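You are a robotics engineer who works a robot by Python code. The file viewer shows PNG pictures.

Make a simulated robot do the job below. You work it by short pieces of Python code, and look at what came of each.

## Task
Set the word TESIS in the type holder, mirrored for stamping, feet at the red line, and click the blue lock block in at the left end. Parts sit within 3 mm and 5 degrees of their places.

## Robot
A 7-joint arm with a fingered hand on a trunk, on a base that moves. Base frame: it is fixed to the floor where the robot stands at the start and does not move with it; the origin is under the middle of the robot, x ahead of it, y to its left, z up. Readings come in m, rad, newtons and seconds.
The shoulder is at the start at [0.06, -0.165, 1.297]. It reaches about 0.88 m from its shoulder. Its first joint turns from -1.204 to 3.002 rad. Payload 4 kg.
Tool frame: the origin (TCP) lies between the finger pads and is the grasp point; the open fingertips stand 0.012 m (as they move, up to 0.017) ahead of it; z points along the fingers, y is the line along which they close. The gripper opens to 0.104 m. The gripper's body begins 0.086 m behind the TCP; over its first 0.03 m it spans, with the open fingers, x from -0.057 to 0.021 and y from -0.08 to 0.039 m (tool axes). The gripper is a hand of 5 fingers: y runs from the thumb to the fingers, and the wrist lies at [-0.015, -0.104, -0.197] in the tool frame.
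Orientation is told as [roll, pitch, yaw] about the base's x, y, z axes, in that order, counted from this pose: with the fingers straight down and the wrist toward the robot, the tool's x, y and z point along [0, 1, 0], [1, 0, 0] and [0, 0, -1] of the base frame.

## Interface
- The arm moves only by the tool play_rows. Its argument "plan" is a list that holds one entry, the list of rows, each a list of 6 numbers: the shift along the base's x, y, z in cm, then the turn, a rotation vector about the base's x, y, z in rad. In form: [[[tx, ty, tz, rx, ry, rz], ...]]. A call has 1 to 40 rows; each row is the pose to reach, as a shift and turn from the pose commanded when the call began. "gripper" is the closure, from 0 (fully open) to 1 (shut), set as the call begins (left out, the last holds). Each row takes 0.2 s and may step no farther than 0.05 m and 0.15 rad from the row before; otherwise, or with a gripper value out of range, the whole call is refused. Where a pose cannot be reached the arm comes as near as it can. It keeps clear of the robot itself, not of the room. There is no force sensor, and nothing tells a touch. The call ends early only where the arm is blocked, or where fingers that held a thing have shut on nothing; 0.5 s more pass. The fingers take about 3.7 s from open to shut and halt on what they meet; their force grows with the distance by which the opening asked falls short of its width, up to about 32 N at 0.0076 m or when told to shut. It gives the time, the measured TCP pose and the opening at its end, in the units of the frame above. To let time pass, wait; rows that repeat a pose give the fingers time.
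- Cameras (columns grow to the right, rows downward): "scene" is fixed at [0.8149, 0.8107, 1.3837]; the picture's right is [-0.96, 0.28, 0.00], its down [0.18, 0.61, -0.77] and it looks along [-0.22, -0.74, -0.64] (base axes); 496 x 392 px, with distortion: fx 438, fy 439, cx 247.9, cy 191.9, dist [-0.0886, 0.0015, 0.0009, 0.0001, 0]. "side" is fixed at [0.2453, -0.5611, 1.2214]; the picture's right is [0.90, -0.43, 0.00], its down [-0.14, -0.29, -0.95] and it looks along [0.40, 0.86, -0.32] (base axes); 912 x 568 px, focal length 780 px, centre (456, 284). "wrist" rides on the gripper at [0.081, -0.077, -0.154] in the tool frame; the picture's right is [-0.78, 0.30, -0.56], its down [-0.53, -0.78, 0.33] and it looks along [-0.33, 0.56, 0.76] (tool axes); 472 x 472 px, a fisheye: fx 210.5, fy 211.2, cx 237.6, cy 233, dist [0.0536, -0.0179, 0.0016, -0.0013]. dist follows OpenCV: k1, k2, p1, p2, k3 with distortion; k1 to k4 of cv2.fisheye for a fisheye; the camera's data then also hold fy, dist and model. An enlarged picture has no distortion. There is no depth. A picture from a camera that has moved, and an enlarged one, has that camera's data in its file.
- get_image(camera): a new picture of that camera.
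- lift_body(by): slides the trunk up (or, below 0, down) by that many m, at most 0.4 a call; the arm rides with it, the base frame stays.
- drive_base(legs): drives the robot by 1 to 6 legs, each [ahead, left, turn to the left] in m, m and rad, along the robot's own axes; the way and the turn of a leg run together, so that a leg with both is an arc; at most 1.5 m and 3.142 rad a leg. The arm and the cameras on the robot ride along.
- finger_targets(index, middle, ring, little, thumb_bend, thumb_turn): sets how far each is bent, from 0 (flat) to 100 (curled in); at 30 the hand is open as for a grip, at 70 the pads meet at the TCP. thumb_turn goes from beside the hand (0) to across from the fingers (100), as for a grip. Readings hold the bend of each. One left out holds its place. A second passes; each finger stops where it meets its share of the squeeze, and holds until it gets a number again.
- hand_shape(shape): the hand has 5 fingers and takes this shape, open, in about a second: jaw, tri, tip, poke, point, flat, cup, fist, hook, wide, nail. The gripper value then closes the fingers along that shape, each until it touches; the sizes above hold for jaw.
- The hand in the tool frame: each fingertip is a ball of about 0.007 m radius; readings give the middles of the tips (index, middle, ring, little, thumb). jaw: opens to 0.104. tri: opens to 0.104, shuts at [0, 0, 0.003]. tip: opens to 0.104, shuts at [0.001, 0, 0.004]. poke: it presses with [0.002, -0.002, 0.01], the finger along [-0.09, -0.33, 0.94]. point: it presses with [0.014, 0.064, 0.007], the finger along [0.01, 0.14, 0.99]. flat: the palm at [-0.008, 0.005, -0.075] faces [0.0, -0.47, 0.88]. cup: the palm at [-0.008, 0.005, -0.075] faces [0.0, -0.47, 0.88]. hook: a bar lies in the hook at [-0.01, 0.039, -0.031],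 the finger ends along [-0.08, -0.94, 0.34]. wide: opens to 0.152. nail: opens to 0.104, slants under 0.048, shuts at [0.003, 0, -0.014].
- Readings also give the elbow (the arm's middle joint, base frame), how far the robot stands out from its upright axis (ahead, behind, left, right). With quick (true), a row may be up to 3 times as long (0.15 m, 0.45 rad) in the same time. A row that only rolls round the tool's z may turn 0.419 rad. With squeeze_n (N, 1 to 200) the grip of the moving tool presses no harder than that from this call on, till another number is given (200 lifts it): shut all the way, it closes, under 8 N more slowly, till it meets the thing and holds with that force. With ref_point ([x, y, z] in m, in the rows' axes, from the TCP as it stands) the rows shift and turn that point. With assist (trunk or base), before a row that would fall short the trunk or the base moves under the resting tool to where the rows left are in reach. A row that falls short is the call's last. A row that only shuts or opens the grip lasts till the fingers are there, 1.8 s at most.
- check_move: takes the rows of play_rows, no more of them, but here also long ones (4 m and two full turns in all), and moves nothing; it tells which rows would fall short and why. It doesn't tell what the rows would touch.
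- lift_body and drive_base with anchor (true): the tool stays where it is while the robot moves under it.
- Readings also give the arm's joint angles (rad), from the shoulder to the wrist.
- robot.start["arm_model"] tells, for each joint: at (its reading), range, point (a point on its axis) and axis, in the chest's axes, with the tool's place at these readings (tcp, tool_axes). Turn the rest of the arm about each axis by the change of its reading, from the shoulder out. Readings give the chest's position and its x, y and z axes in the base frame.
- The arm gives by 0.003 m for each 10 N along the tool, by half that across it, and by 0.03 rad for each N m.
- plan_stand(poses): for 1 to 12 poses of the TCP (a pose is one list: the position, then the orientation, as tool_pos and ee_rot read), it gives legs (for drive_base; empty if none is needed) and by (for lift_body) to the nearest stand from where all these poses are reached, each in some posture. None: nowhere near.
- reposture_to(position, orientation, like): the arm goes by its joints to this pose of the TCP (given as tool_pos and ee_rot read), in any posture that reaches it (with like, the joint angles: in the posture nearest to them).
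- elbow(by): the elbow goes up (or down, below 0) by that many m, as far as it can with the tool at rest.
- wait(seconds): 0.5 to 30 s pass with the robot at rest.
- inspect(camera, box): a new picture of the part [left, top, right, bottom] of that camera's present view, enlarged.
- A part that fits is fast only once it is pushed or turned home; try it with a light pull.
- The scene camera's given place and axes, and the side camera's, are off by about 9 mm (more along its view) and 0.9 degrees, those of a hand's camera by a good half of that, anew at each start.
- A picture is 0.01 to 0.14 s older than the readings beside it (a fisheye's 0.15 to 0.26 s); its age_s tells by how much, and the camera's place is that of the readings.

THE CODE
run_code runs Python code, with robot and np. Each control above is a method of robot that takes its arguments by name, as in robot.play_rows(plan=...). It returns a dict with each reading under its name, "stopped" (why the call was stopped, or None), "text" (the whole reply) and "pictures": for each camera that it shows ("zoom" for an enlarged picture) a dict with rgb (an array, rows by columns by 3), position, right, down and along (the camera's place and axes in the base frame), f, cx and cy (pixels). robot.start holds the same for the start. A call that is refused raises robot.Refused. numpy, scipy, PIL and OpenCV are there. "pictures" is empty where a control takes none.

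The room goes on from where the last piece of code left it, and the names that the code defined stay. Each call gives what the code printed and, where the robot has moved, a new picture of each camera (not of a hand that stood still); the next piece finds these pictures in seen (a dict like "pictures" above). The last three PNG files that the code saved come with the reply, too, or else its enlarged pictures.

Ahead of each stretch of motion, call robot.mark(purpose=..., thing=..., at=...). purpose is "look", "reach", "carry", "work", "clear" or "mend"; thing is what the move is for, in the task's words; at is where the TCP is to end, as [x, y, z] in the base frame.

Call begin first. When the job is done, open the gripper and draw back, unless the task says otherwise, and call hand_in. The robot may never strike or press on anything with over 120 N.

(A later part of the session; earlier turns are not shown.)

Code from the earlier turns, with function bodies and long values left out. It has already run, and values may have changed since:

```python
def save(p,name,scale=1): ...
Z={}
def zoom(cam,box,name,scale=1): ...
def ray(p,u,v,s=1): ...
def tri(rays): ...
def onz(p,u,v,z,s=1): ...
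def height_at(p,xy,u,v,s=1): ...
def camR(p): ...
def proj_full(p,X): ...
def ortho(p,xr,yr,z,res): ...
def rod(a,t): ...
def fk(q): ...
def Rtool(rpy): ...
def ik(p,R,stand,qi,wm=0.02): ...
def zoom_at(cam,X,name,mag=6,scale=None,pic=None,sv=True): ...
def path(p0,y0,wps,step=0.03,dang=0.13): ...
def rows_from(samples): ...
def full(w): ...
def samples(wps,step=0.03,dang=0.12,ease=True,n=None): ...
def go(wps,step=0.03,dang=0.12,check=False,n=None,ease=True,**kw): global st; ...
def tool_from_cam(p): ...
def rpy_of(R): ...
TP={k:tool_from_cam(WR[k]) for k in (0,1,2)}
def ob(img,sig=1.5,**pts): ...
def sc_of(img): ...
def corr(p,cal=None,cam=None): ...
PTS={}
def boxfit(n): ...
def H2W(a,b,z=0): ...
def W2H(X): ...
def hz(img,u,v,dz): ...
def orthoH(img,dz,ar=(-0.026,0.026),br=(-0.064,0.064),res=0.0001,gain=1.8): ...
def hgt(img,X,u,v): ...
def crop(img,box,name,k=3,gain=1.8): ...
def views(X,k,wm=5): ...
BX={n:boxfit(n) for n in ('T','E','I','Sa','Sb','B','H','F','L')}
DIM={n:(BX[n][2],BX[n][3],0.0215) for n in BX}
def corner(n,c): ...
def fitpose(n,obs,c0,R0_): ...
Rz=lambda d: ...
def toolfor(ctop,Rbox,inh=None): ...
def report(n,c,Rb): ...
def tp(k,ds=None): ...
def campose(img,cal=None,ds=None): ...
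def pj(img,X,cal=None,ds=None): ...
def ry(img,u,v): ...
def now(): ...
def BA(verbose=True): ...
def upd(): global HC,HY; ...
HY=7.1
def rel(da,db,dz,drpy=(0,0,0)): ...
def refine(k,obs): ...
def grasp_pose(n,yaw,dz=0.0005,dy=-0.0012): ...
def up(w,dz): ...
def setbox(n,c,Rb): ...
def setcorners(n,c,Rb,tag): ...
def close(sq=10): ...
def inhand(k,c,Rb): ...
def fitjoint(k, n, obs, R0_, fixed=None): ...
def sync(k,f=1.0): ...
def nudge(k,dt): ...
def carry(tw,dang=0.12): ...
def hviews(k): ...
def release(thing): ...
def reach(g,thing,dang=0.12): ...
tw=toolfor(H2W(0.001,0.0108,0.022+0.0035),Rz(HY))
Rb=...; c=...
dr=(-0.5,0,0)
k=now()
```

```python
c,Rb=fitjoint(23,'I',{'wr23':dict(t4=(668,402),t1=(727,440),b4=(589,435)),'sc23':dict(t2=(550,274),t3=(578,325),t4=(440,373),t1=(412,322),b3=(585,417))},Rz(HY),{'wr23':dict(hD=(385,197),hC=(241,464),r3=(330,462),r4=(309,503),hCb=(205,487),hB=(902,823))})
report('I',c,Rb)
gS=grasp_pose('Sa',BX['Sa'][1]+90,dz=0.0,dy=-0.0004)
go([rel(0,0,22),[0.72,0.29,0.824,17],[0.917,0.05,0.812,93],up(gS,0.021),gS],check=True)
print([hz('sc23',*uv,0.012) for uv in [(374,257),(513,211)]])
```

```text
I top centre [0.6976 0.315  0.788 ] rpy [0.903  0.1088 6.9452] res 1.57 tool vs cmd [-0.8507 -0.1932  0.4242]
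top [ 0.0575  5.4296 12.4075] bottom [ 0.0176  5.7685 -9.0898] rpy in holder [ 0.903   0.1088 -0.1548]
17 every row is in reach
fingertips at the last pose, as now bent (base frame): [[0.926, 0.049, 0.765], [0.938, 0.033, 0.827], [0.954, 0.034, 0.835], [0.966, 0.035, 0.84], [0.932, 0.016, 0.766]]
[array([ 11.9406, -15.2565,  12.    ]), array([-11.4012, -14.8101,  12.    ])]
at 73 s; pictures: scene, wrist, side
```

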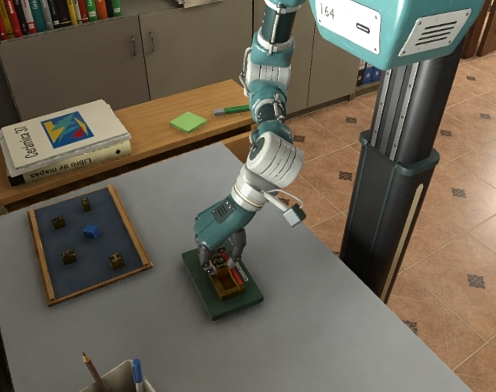

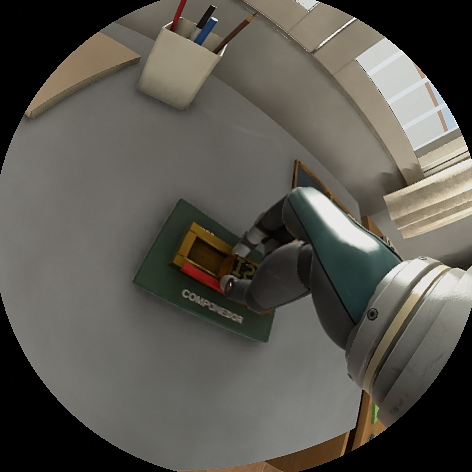

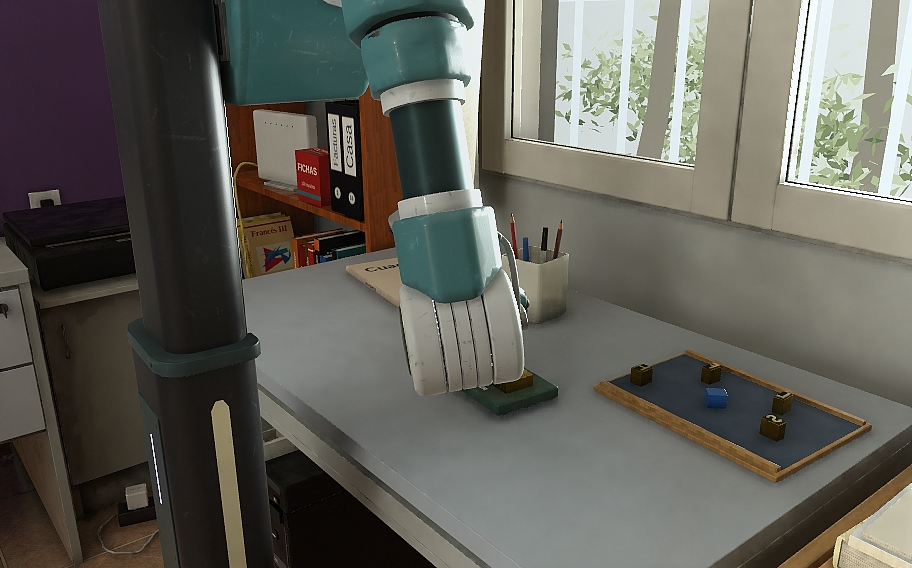

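```python
release('type I')
reach(gS,'second type S')
k=now();views(TP[k][0]-[0,0,0.015],k,4)
zoom_at('scene',H2W(0,0,0),'scH');save(Z['sd%d'%k],'sd.png');save(Z['wr%d'%k],'wr.png',2)
for n in '1234': print(n,pj('wr%d'%k,PTS['Sa'+n]),pj('sd%d'%k,PTS['Sa'+n]))
```

```text
rows 1 stopped None t 74.1 
 cmd [0.6988 0.3163 0.7881] [-1.6073 -0.2776  6.5113] 
 meas [0.699, 0.3158, 0.788] [-1.547  -0.0573  6.7609] gap 0.0361 
 tips [-0.0002, 0.0244, 0.0037] [-0.0004, -0.0247, 0.0034] q [-0.084, 0.391, -1.028, 2.042, -0.475, -1.417, 1.161] chest [0.4042, 0.2533, 1.2975]
rows 21 stopped None t 79.4 
 cmd [0.9294 0.0336 0.7905] [ 0.      0.     99.2179] 
 meas [0.9283, 0.0345, 0.7904] [-0.0573 -0.1146 99.0644] gap 0.0358 
 tips [-0.0002, 0.0244, 0.0037] [-0.0004, -0.0247, 0.0034] q [0.726, 0.967, -1.183, 1.117, 2.026, -1.087, -1.772] chest [0.4068, 0.2509, 1.2962]
state 24 tool [0.9281 0.0346 0.7908] [-0.1909 -0.269  99.0501] err mm [-1.2347  1.0286  0.3087]
1 [[476.1841 517.8552]] [[535.9844 323.3232]]
2 [[389.0203 468.6008]] [[491.3665 343.5083]]
3 [[447.1205 313.3278]] [[386.227  295.6943]]
4 [[527.6001 365.8176]] [[432.795  276.8116]]
at 79 s; pictures: scene, wrist, side, scH.png, sd.png, wr.png
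```

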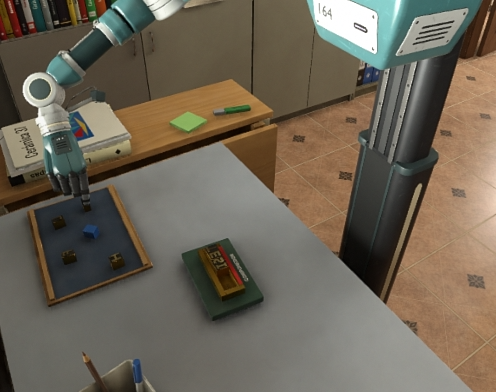

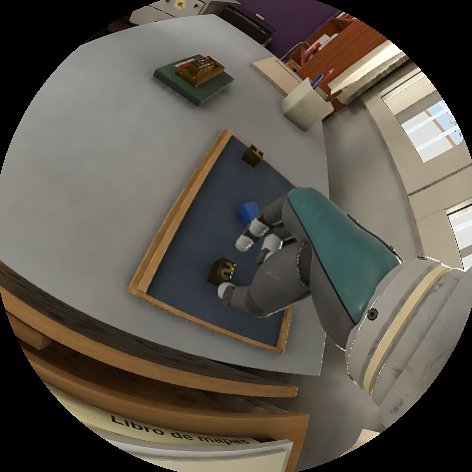

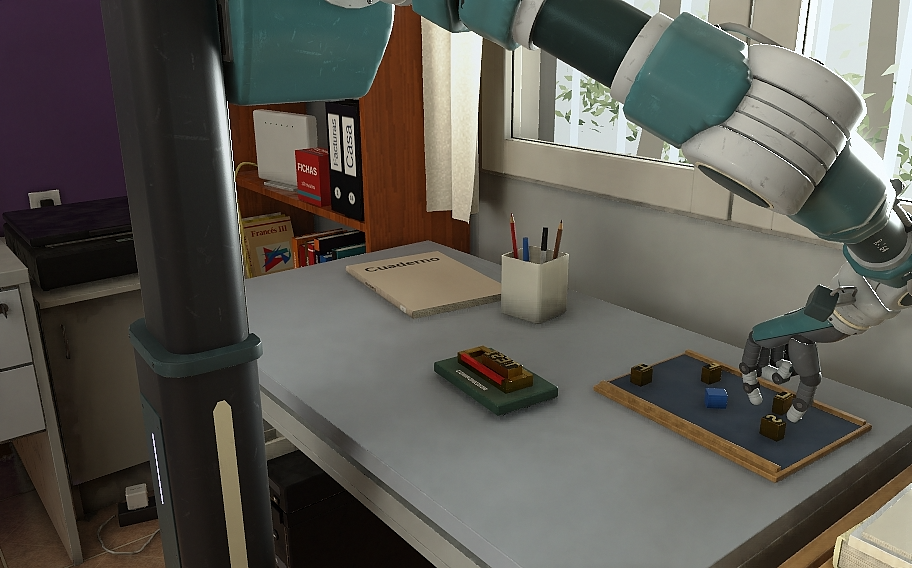

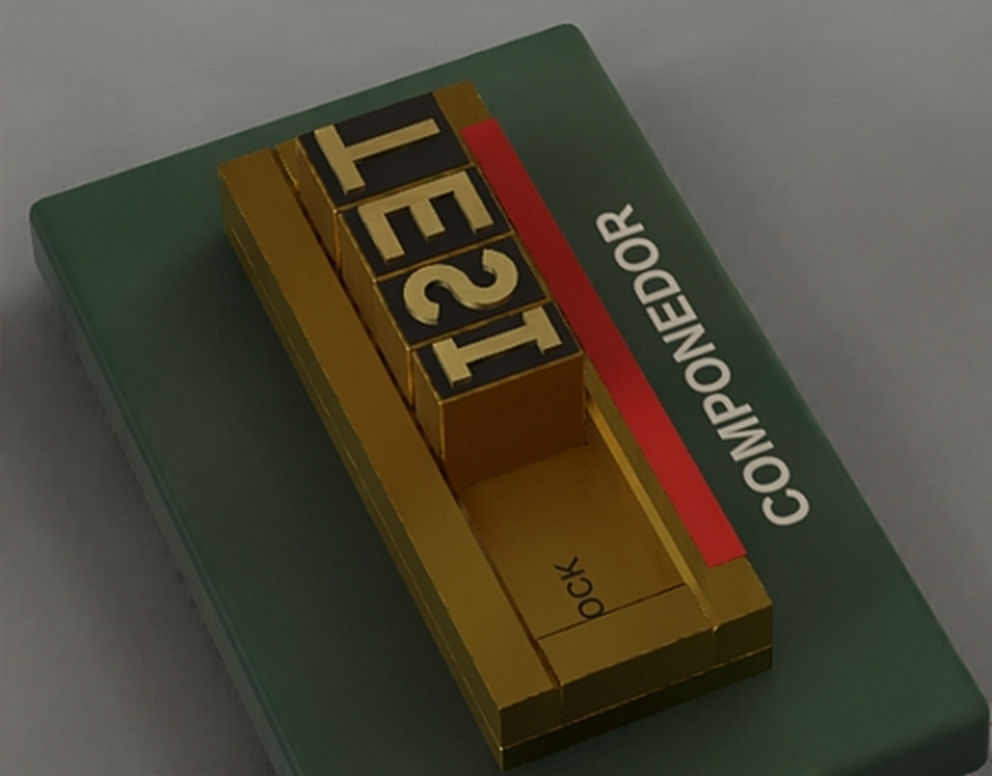

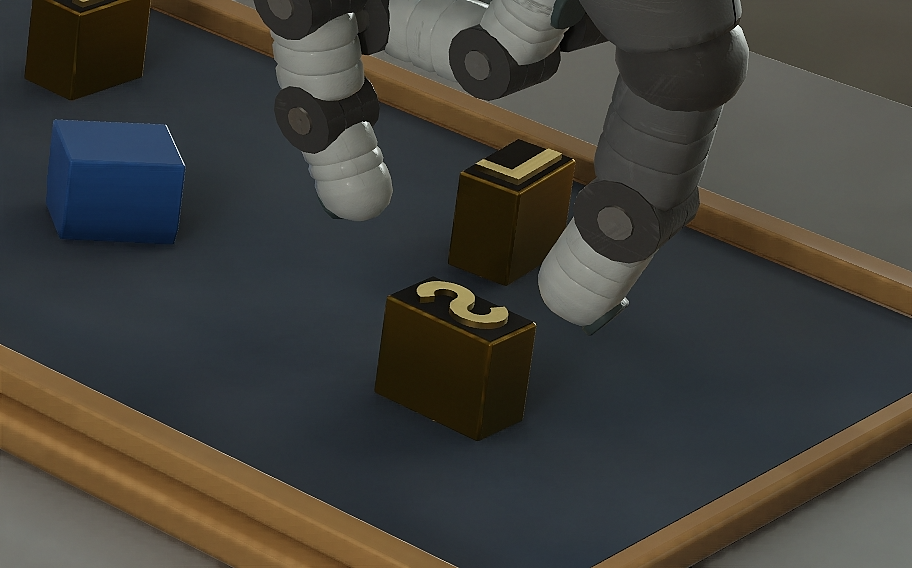

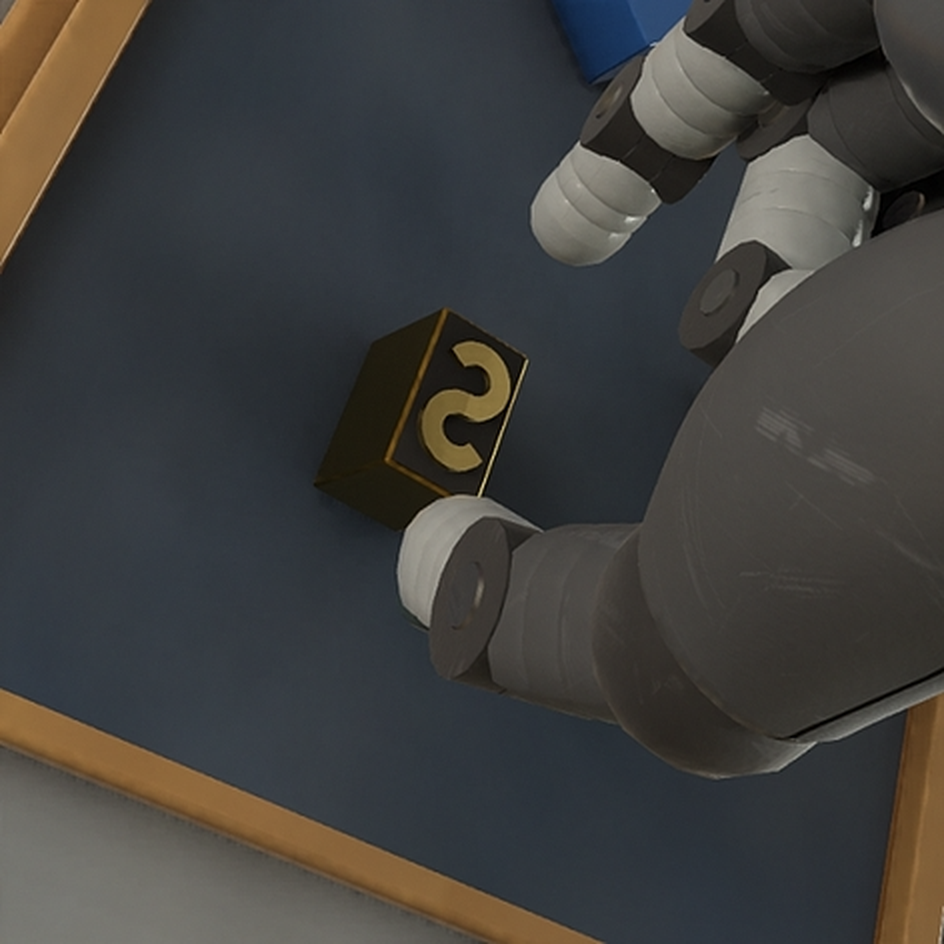

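```python
refine(24,{'wr24':dict(Sa3=(445,307),Sa4=(528,358),Sa2=(387,459))})
print('I',[hz('scH',*uv,0.012) for uv in [(414,351),(554,302),(581,354),(440,403)]])
sync(24,0.8)
go([up(gS,0.013),gS],step=0.006)
k=now();views(TP[k][0]-[0,0,0.005],k,4)
```

```text
state 24 [0.9289 0.034  0.7906] [-0.1893 -0.2554 99.0665] vs cmd [-0.4282  0.3909  0.0325] res 0.76
I [array([11.6107,  0.583 , 12.    ]), array([-11.7952,   0.6759,  12.    ]), array([-11.4583,  12.0193,  12.    ]), array([11.8515, 11.7545, 12.    ])]
rows 4 stopped None t 80.6 
 cmd [0.9294 0.0336 0.7695] [ 0.      0.     99.2179] 
 meas [0.929, 0.0334, 0.77] [-0.0573 -0.1146 99.0644] gap 0.0358 
 tips [-0.0002, 0.0244, 0.0037] [-0.0004, -0.0247, 0.0034] q [0.705, 0.916, -1.173, 1.03, 2.03, -1.091, -1.827] chest [0.4069, 0.2509, 1.2962]
state 25 tool [0.9306 0.0321 0.7692] [-0.118  -0.2657 98.9455] err mm [ 1.2366 -1.4353 -0.2995]
at 81 s; pictures: scene, wrist, side, sc25.png, sd25.png, wr25.png
```

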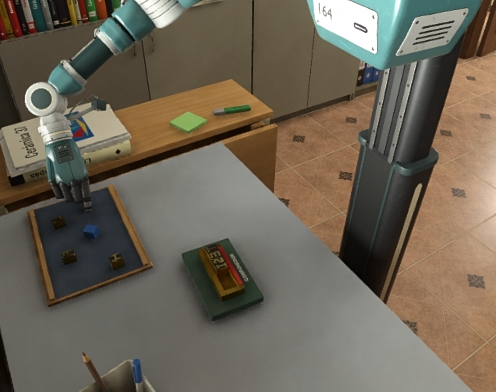

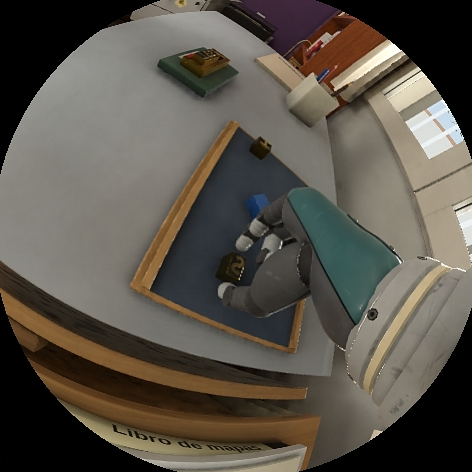

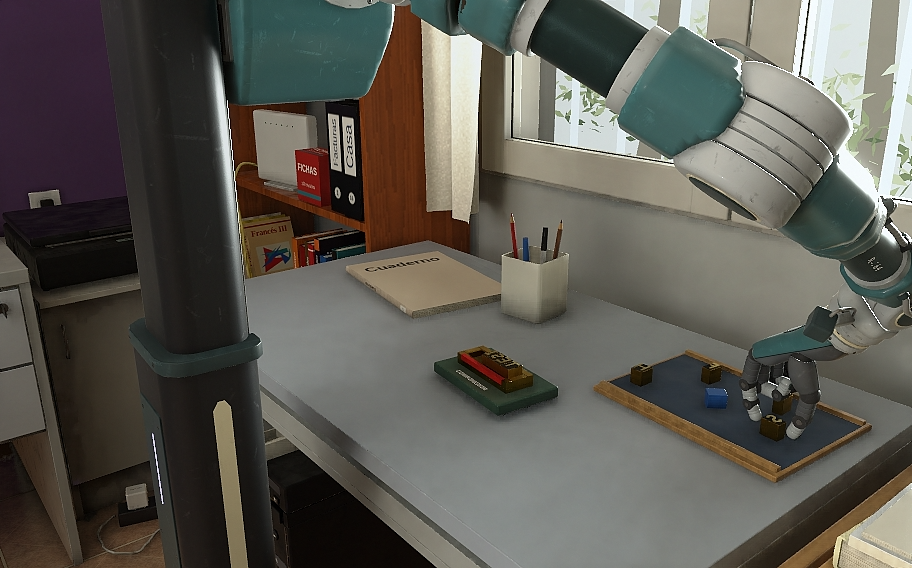

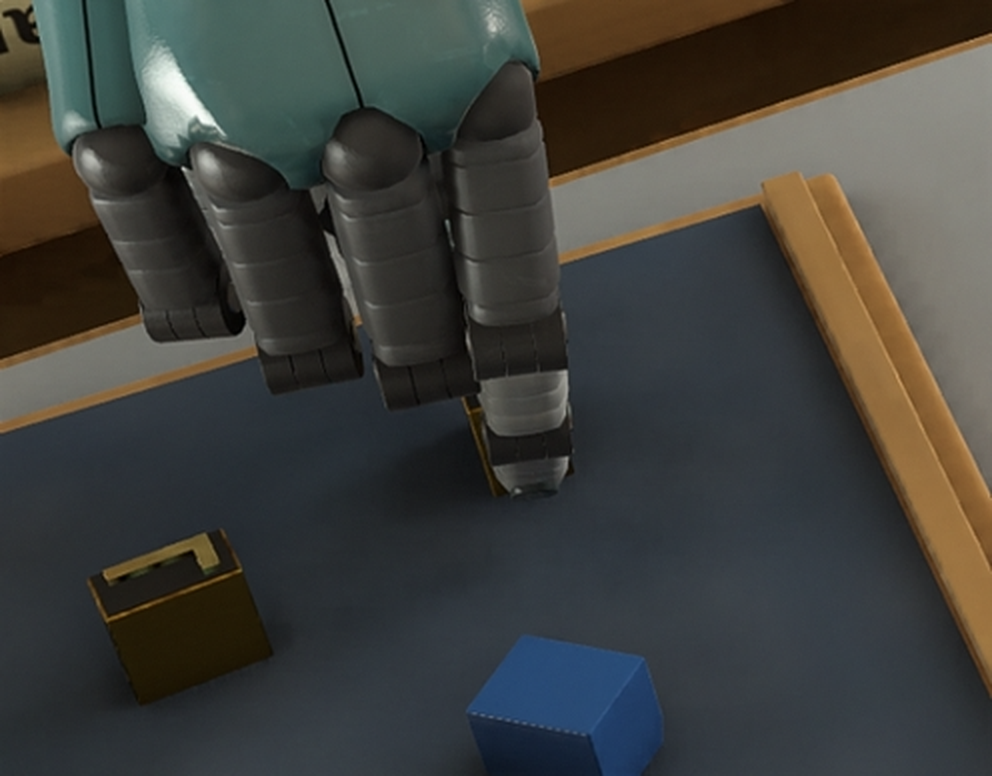

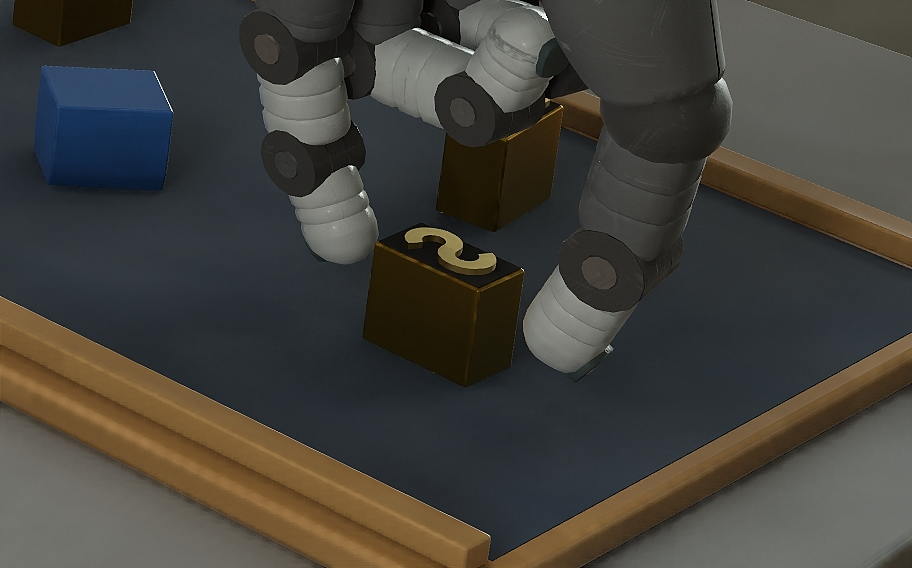

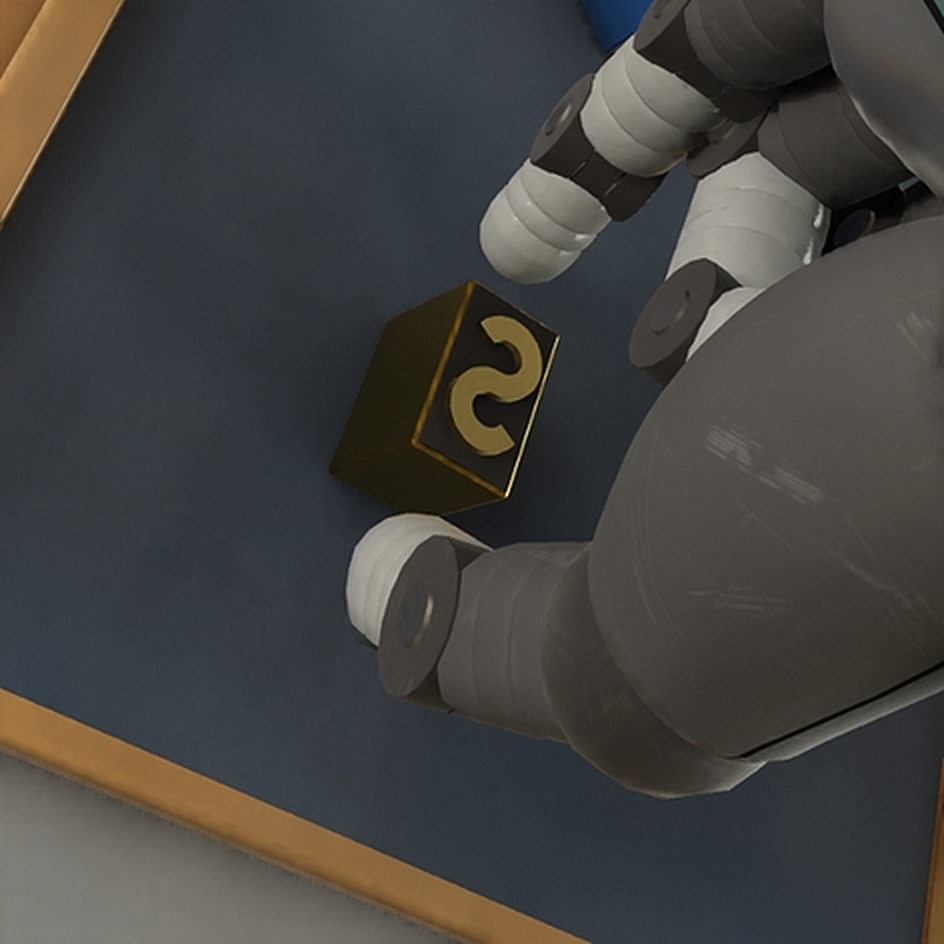

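```python
refine(25,{'wr25':dict(Sa3=(471,280),Sa4=(560,335),Sa2=(414,443),Sa1=(507,497))})
t,R=TP[25];d=R.T@(BX['Sa'][0]-t);print(d*1000)
if abs(d[0])<0.0013 and d[2]<0.0017:
    close();k=now();views(TP[k][0]-[0,0,0.005],k,4)
```

```text
state 25 [0.9299 0.0334 0.7702] [-0.0976 -0.2596 98.9503] vs cmd [ 0.5581 -0.1861  0.6892] res 1.09
[0.5254 0.6675 0.6913]
rows 1 stopped None t 82.1 
 cmd [0.9294 0.0336 0.7695] [ 0.      0.     99.2179] 
 meas [0.9289, 0.0335, 0.7701] [-0.0573 -0.1146 99.0644] gap 0.0195 
 tips [0.0007, 0.0171, 0.0044] [0.0006, -0.0166, 0.0027] q [0.705, 0.918, -1.175, 1.031, 2.03, -1.091, -1.826] chest [0.4068, 0.2509, 1.2962]
state 26 tool [0.9305 0.0322 0.7693] [-0.1296 -0.2313 98.9296] err mm [ 1.1062 -1.3405 -0.2295]
at 82 s; pictures: scene, wrist, side, sc26.png, sd26.png, wr26.png
```

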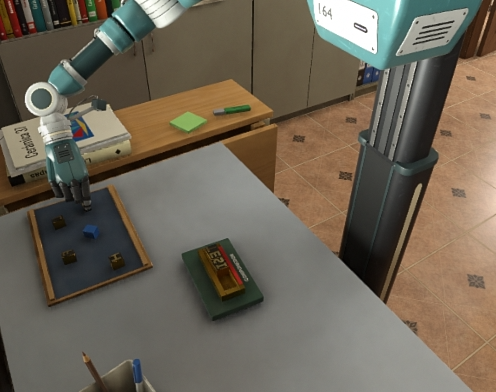

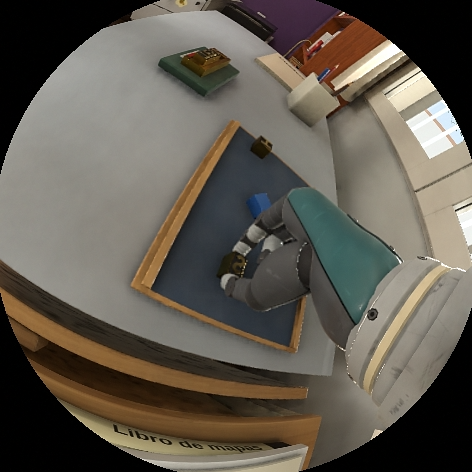

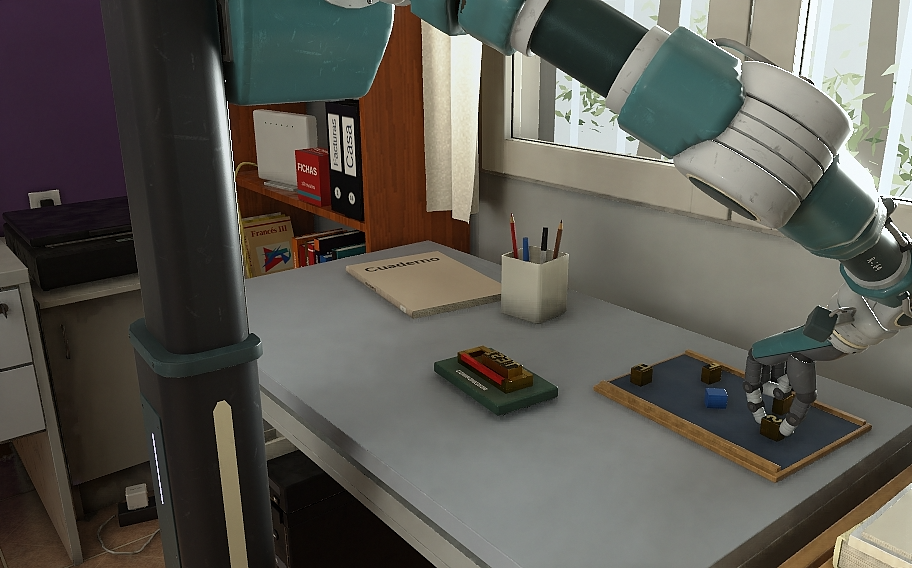

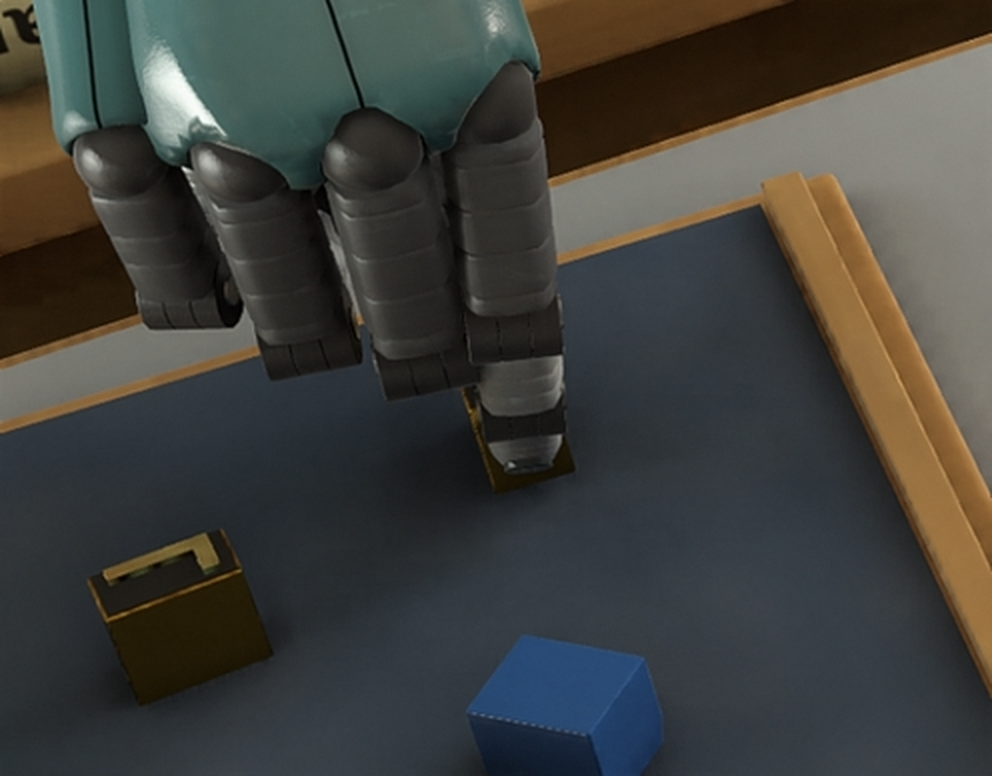

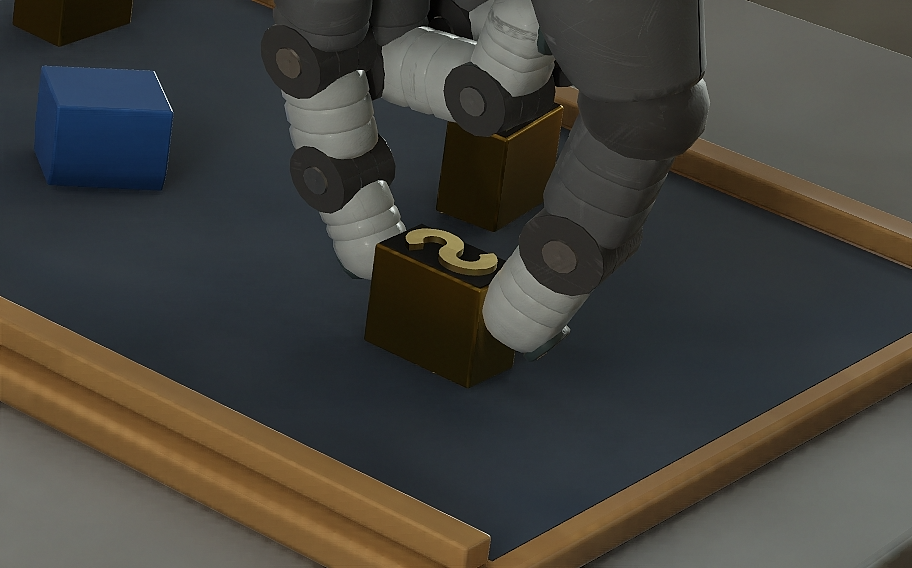

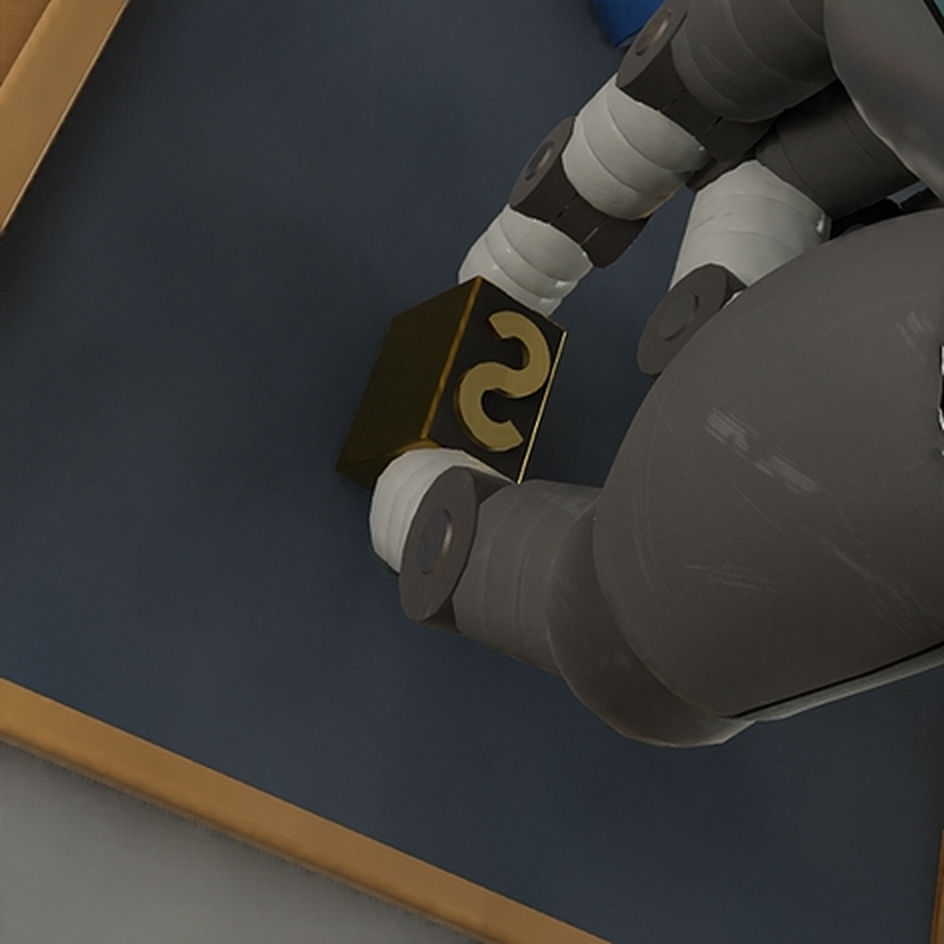

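```python
DIM['Sa']=DIM['Sb']
c,Rb=fitjoint(26,'Sa',{'wr26':dict(t4=(478,276),t1=(567,331),t3=(423,438),b3=(335,468),b4=(393,319)),'sd26':dict(t4=(376,243),t3=(481,290),b4=(364,339),b3=(469,388))},Rz(99.2))
INH=inhand(26,c,Rb)
tw=toolfor(H2W(0.001,0.0235,0.022+0.0035),Rz(HY));print(tw)
robot.mark(purpose='carry',thing='second type S',at=[float(x) for x in toolfor(H2W(0,0.0196,0.012),Rz(HY))[:3]])
carry(tw)
k=now();hviews(k)
```

```text
Sa top centre [0.9296 0.0339 0.7693] rpy [ 0.2163  0.7332 99.0385] res 1.3 tool vs cmd [ 0.3941 -1.1735  0.0618]
in hand [-0.0417  1.5181  0.2729]
[np.float64(0.6947663285136442), np.float64(0.33291976232591763), np.float64(0.8013359313647009), np.float64(-0.3494916845301896), np.float64(-0.9668804696544389), np.float64(7.021734881798347)]
rows 26 stopped None t 87.7 
 cmd [0.6948 0.3329 0.8013] [-0.3495 -0.9669  7.0217] 
 meas [0.6943, 0.3333, 0.8014] [-0.2865 -0.8021  6.9328] gap 0.0193 
 tips [0.0007, 0.0171, 0.0044] [0.0006, -0.0166, 0.0027] q [-0.068, 0.361, -1.061, 2.061, -0.496, -1.452, 1.169] chest [0.4045, 0.2532, 1.2975]
state 27 tool [0.6942 0.3333 0.8025] [-0.3666 -0.9163  6.7722] err mm [-0.5871  0.3922  1.1314]
at 88 s; pictures: scene, wrist, side, sc27.png, sd27.png, wr27.png
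```

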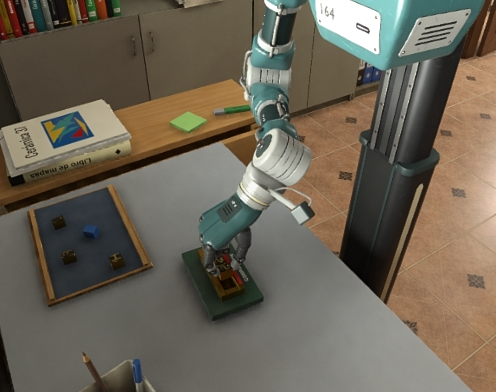

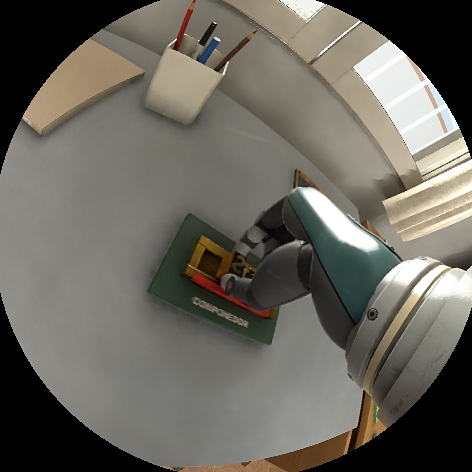

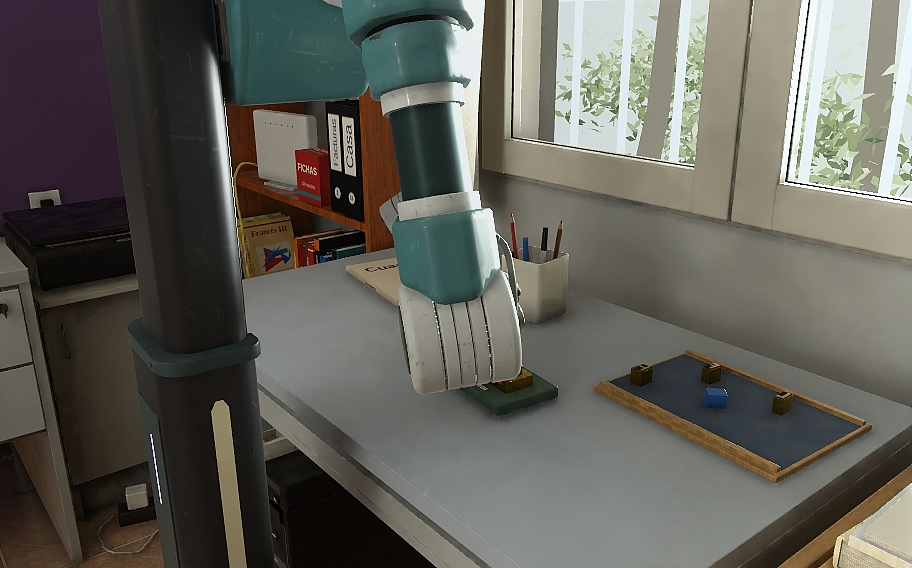

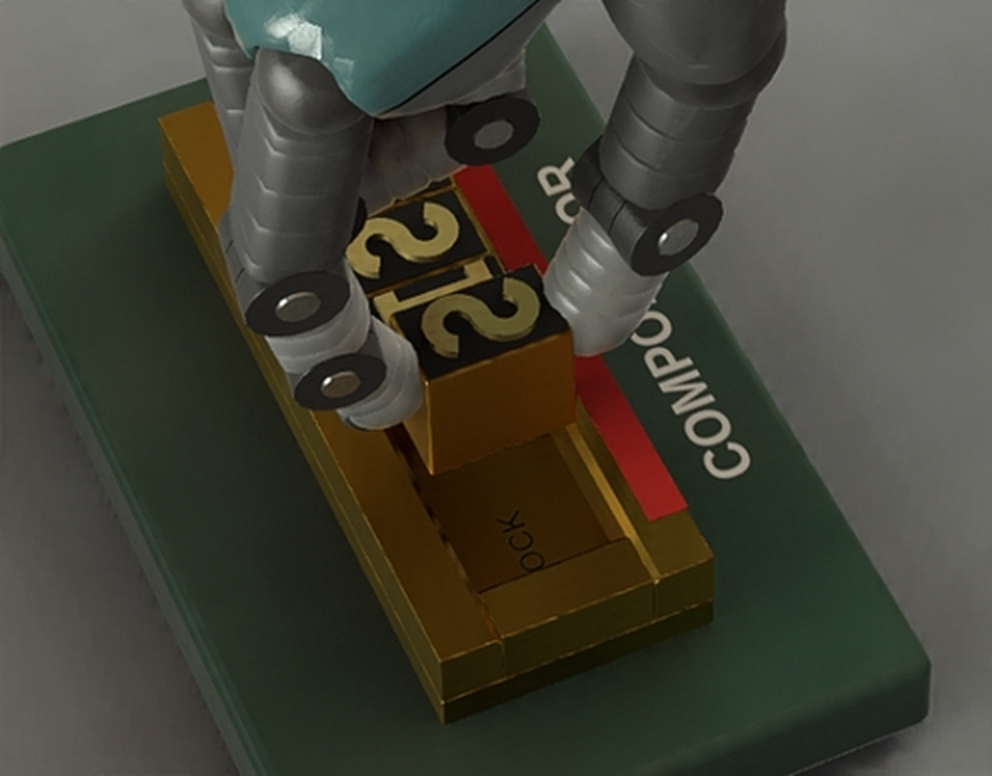

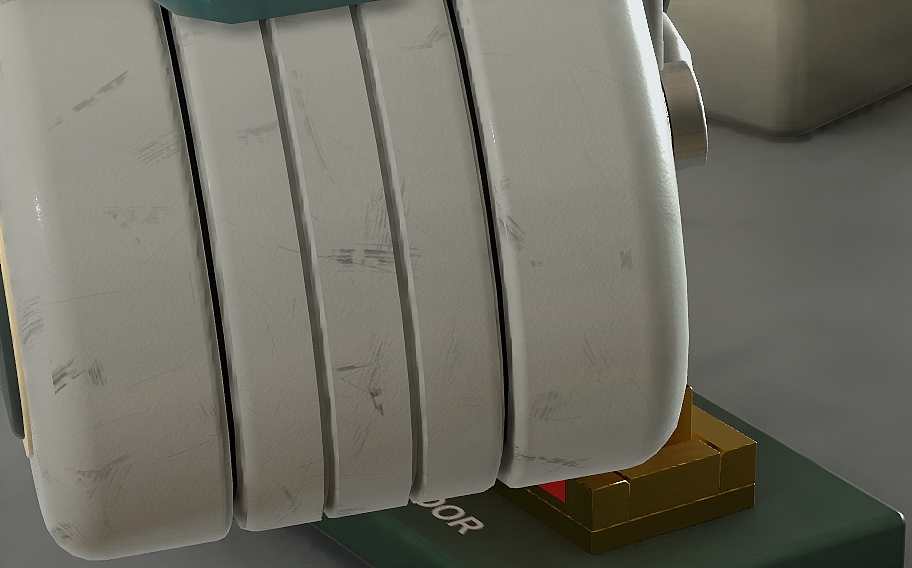

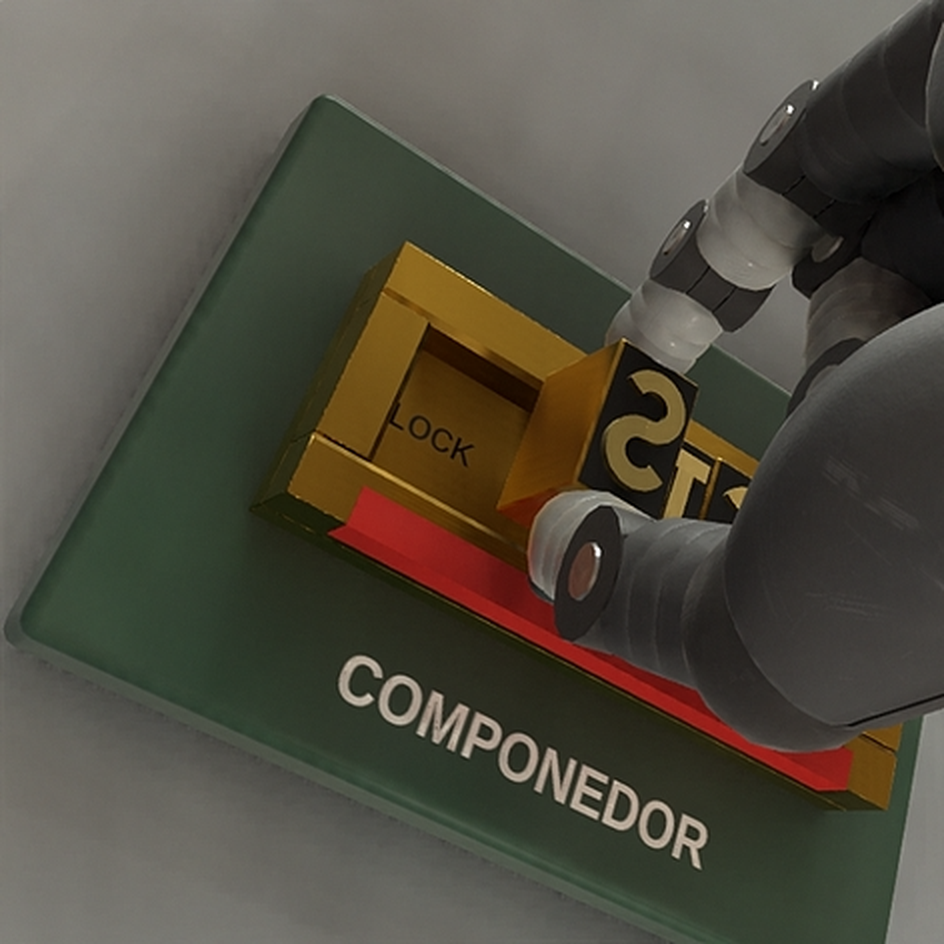

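```python
c,Rb=fitjoint(27,'Sa',{'wr27':dict(t4=(624,338),t1=(698,386),t3=(576,483),b3=(497,509),b4=(547,375)),'sc27':dict(t2=(534,263),t3=(570,329),t4=(426,380),t1=(391,315),b3=(576,423),b4=(433,477))},Rz(HY),{'wr27':dict(hD=(407,241),hC=(285,492),r3=(362,487),r4=(346,524),hCb=(249,507),hB=(888,810),r2=(849,790))})
report('Sa',c,Rb);INH=inhand(27,c,Rb)
```

```text
Sa top centre [0.6953 0.3329 0.8025] rpy [1.155  0.1688 7.2589] res 2.17 tool vs cmd [-0.5875 -0.365   0.5791]
top [-0.0371 23.4192 26.8818] bottom [-0.1016 23.8524  5.3862] rpy in holder [1.155  0.1688 0.1589]
in hand [ 0.1647  1.121  -0.5398]
at 88 s; pictures: none, as the robot has not moved
```

```python
dr=(-0.8,0,-0.1)
go([rel(0.1,-0.3,-4,dr),rel(0.1,-1.3,-12.0,dr),rel(0.0,-3.9,-13.5,dr)],step=[0.003,0.003,0.002])
k=now();hviews(k)
```

```text
rows 6 stopped None t 89.1 
 cmd [0.6952 0.329  0.7878] [-1.1495 -0.9669  6.9217] 
 meas [0.6949, 0.3288, 0.7892] [-0.9167 -1.2032  7.0474] gap 0.0192 
 tips [0.0008, 0.0182, 0.0048] [0.0006, -0.0157, 0.0028] q [-0.075, 0.367, -1.063, 2.026, -0.511, -1.422, 1.185] chest [0.4048, 0.2533, 1.2975]
state 28 tool [0.6943 0.3305 0.7893] [-0.835  -1.1828  6.8446] err mm [-0.942   1.4157  1.4774]
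at 89 s; pictures: scene, wrist, side, sc28.png, sd28.png, wr28.png
```

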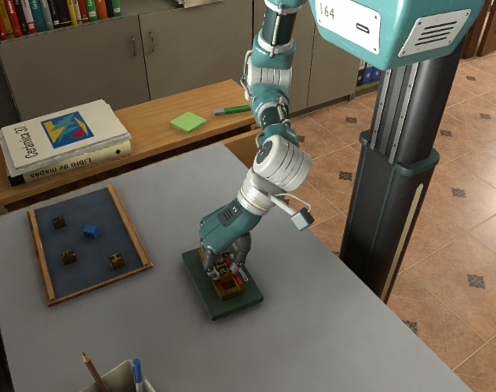

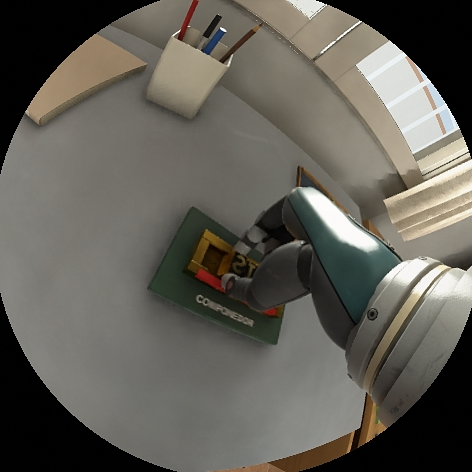

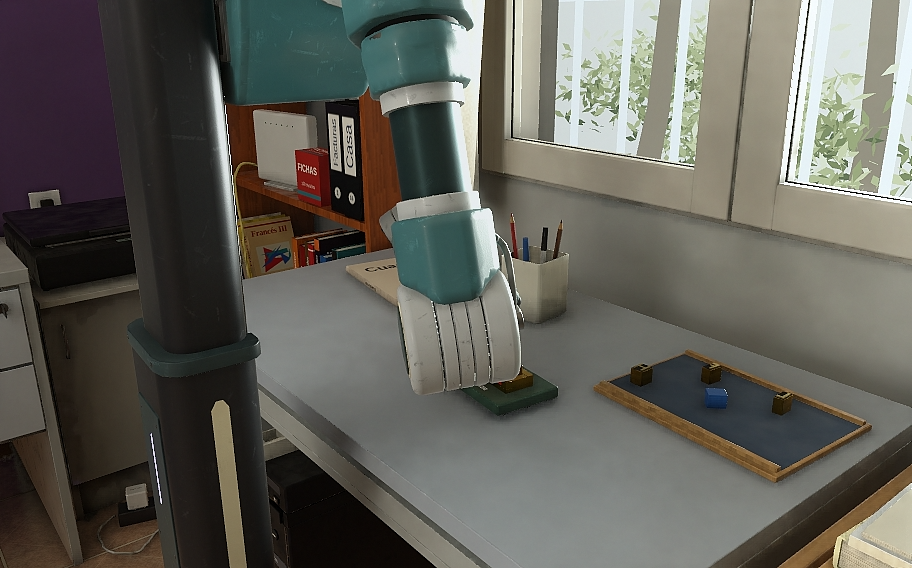

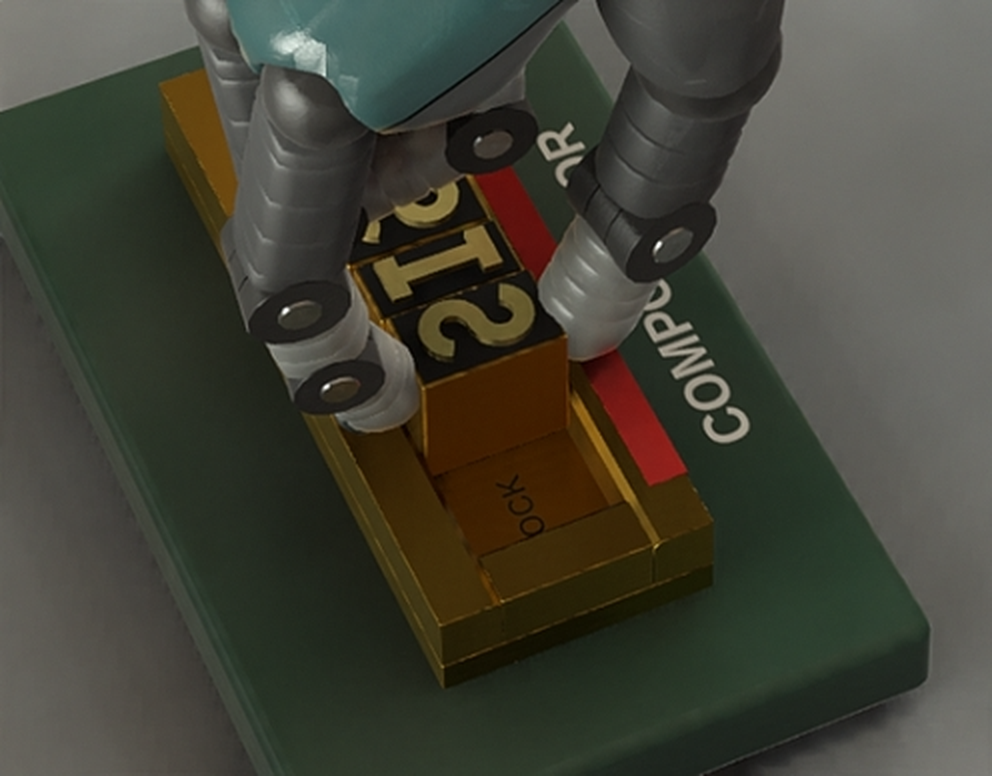

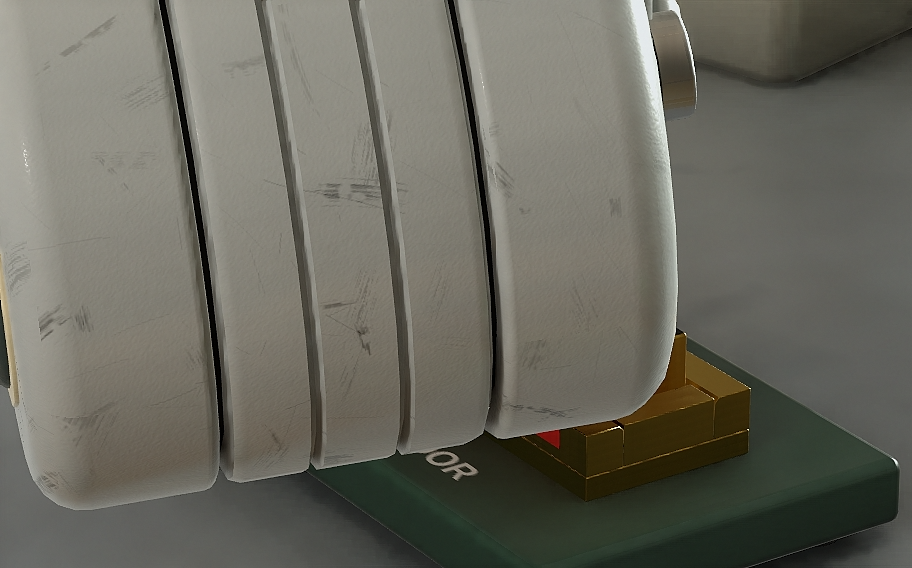

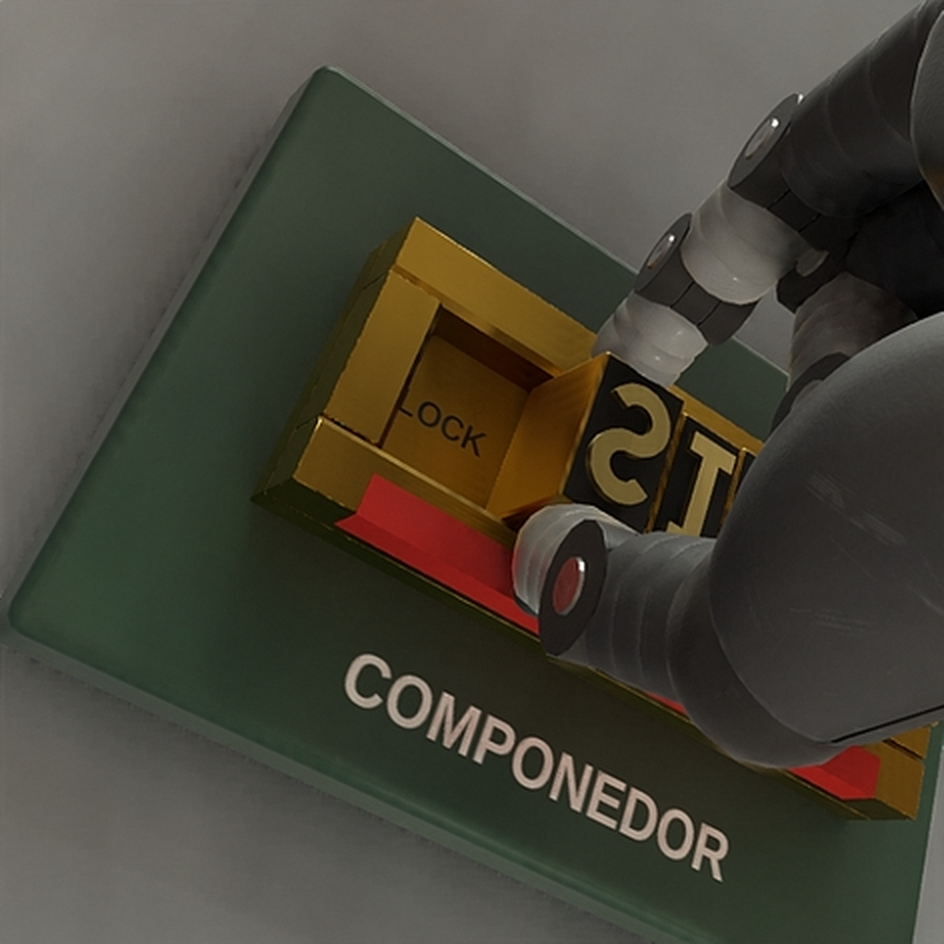

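```python
c,Rb=fitjoint(28,'Sa',{'wr28':dict(t4=(609,351),t1=(684,399),t3=(561,495),b4=(532,389)),'sc28':dict(t2=(528,270),t3=(565,335),t4=(422,385),t1=(388,320),b3=(569,427))},Rz(HY),{'wr28':dict(hD=(417,216),hC=(291,478),r3=(374,473),r4=(357,513),hCb=(250,498),hB=(917,820),r2=(876,799))})
report('Sa',c,Rb)
print('I',[hz('sc28',*uv,0.012) for uv in [(353,267),(492,218)]])
```

```text
Sa top centre [0.6955 0.3304 0.7901] rpy [0.5889 0.0674 7.1275] res 1.54 tool vs cmd [-1.3473  1.1948  1.682 ]
top [-0.0664 20.9827 14.5318] bottom [-0.0918 21.2037 -6.9671] rpy in holder [0.5889 0.0674 0.0275]
I [array([11.7331, -0.0629, 12.    ]), array([-11.5732,  -0.0421,  12.    ])]
at 89 s; pictures: none, as the robot has not moved
```

```python
go([rel(0.1,-1.8,-0.6)],n=2)
k=now();hviews(k)
```

```text
rows 2 stopped None t 89.7 
 cmd [0.6956 0.3273 0.7872] [-1.1495 -0.9669  6.9217] 
 meas [0.6949, 0.3275, 0.7885] [-0.8594 -1.0313  6.9901] gap 0.0192 
 tips [-0.0001, 0.0167, 0.0037] [0.0006, -0.0157, 0.0028] q [-0.075, 0.368, -1.061, 2.026, -0.508, -1.417, 1.187] chest [0.4044, 0.2532, 1.2975]
state 29 tool [0.6939 0.329  0.7885] [-0.9604 -1.1225  6.8362] err mm [-1.696   1.726   1.2765]
at 90 s; pictures: scene, wrist, side, sc29.png, sd29.png, wr29.png
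```

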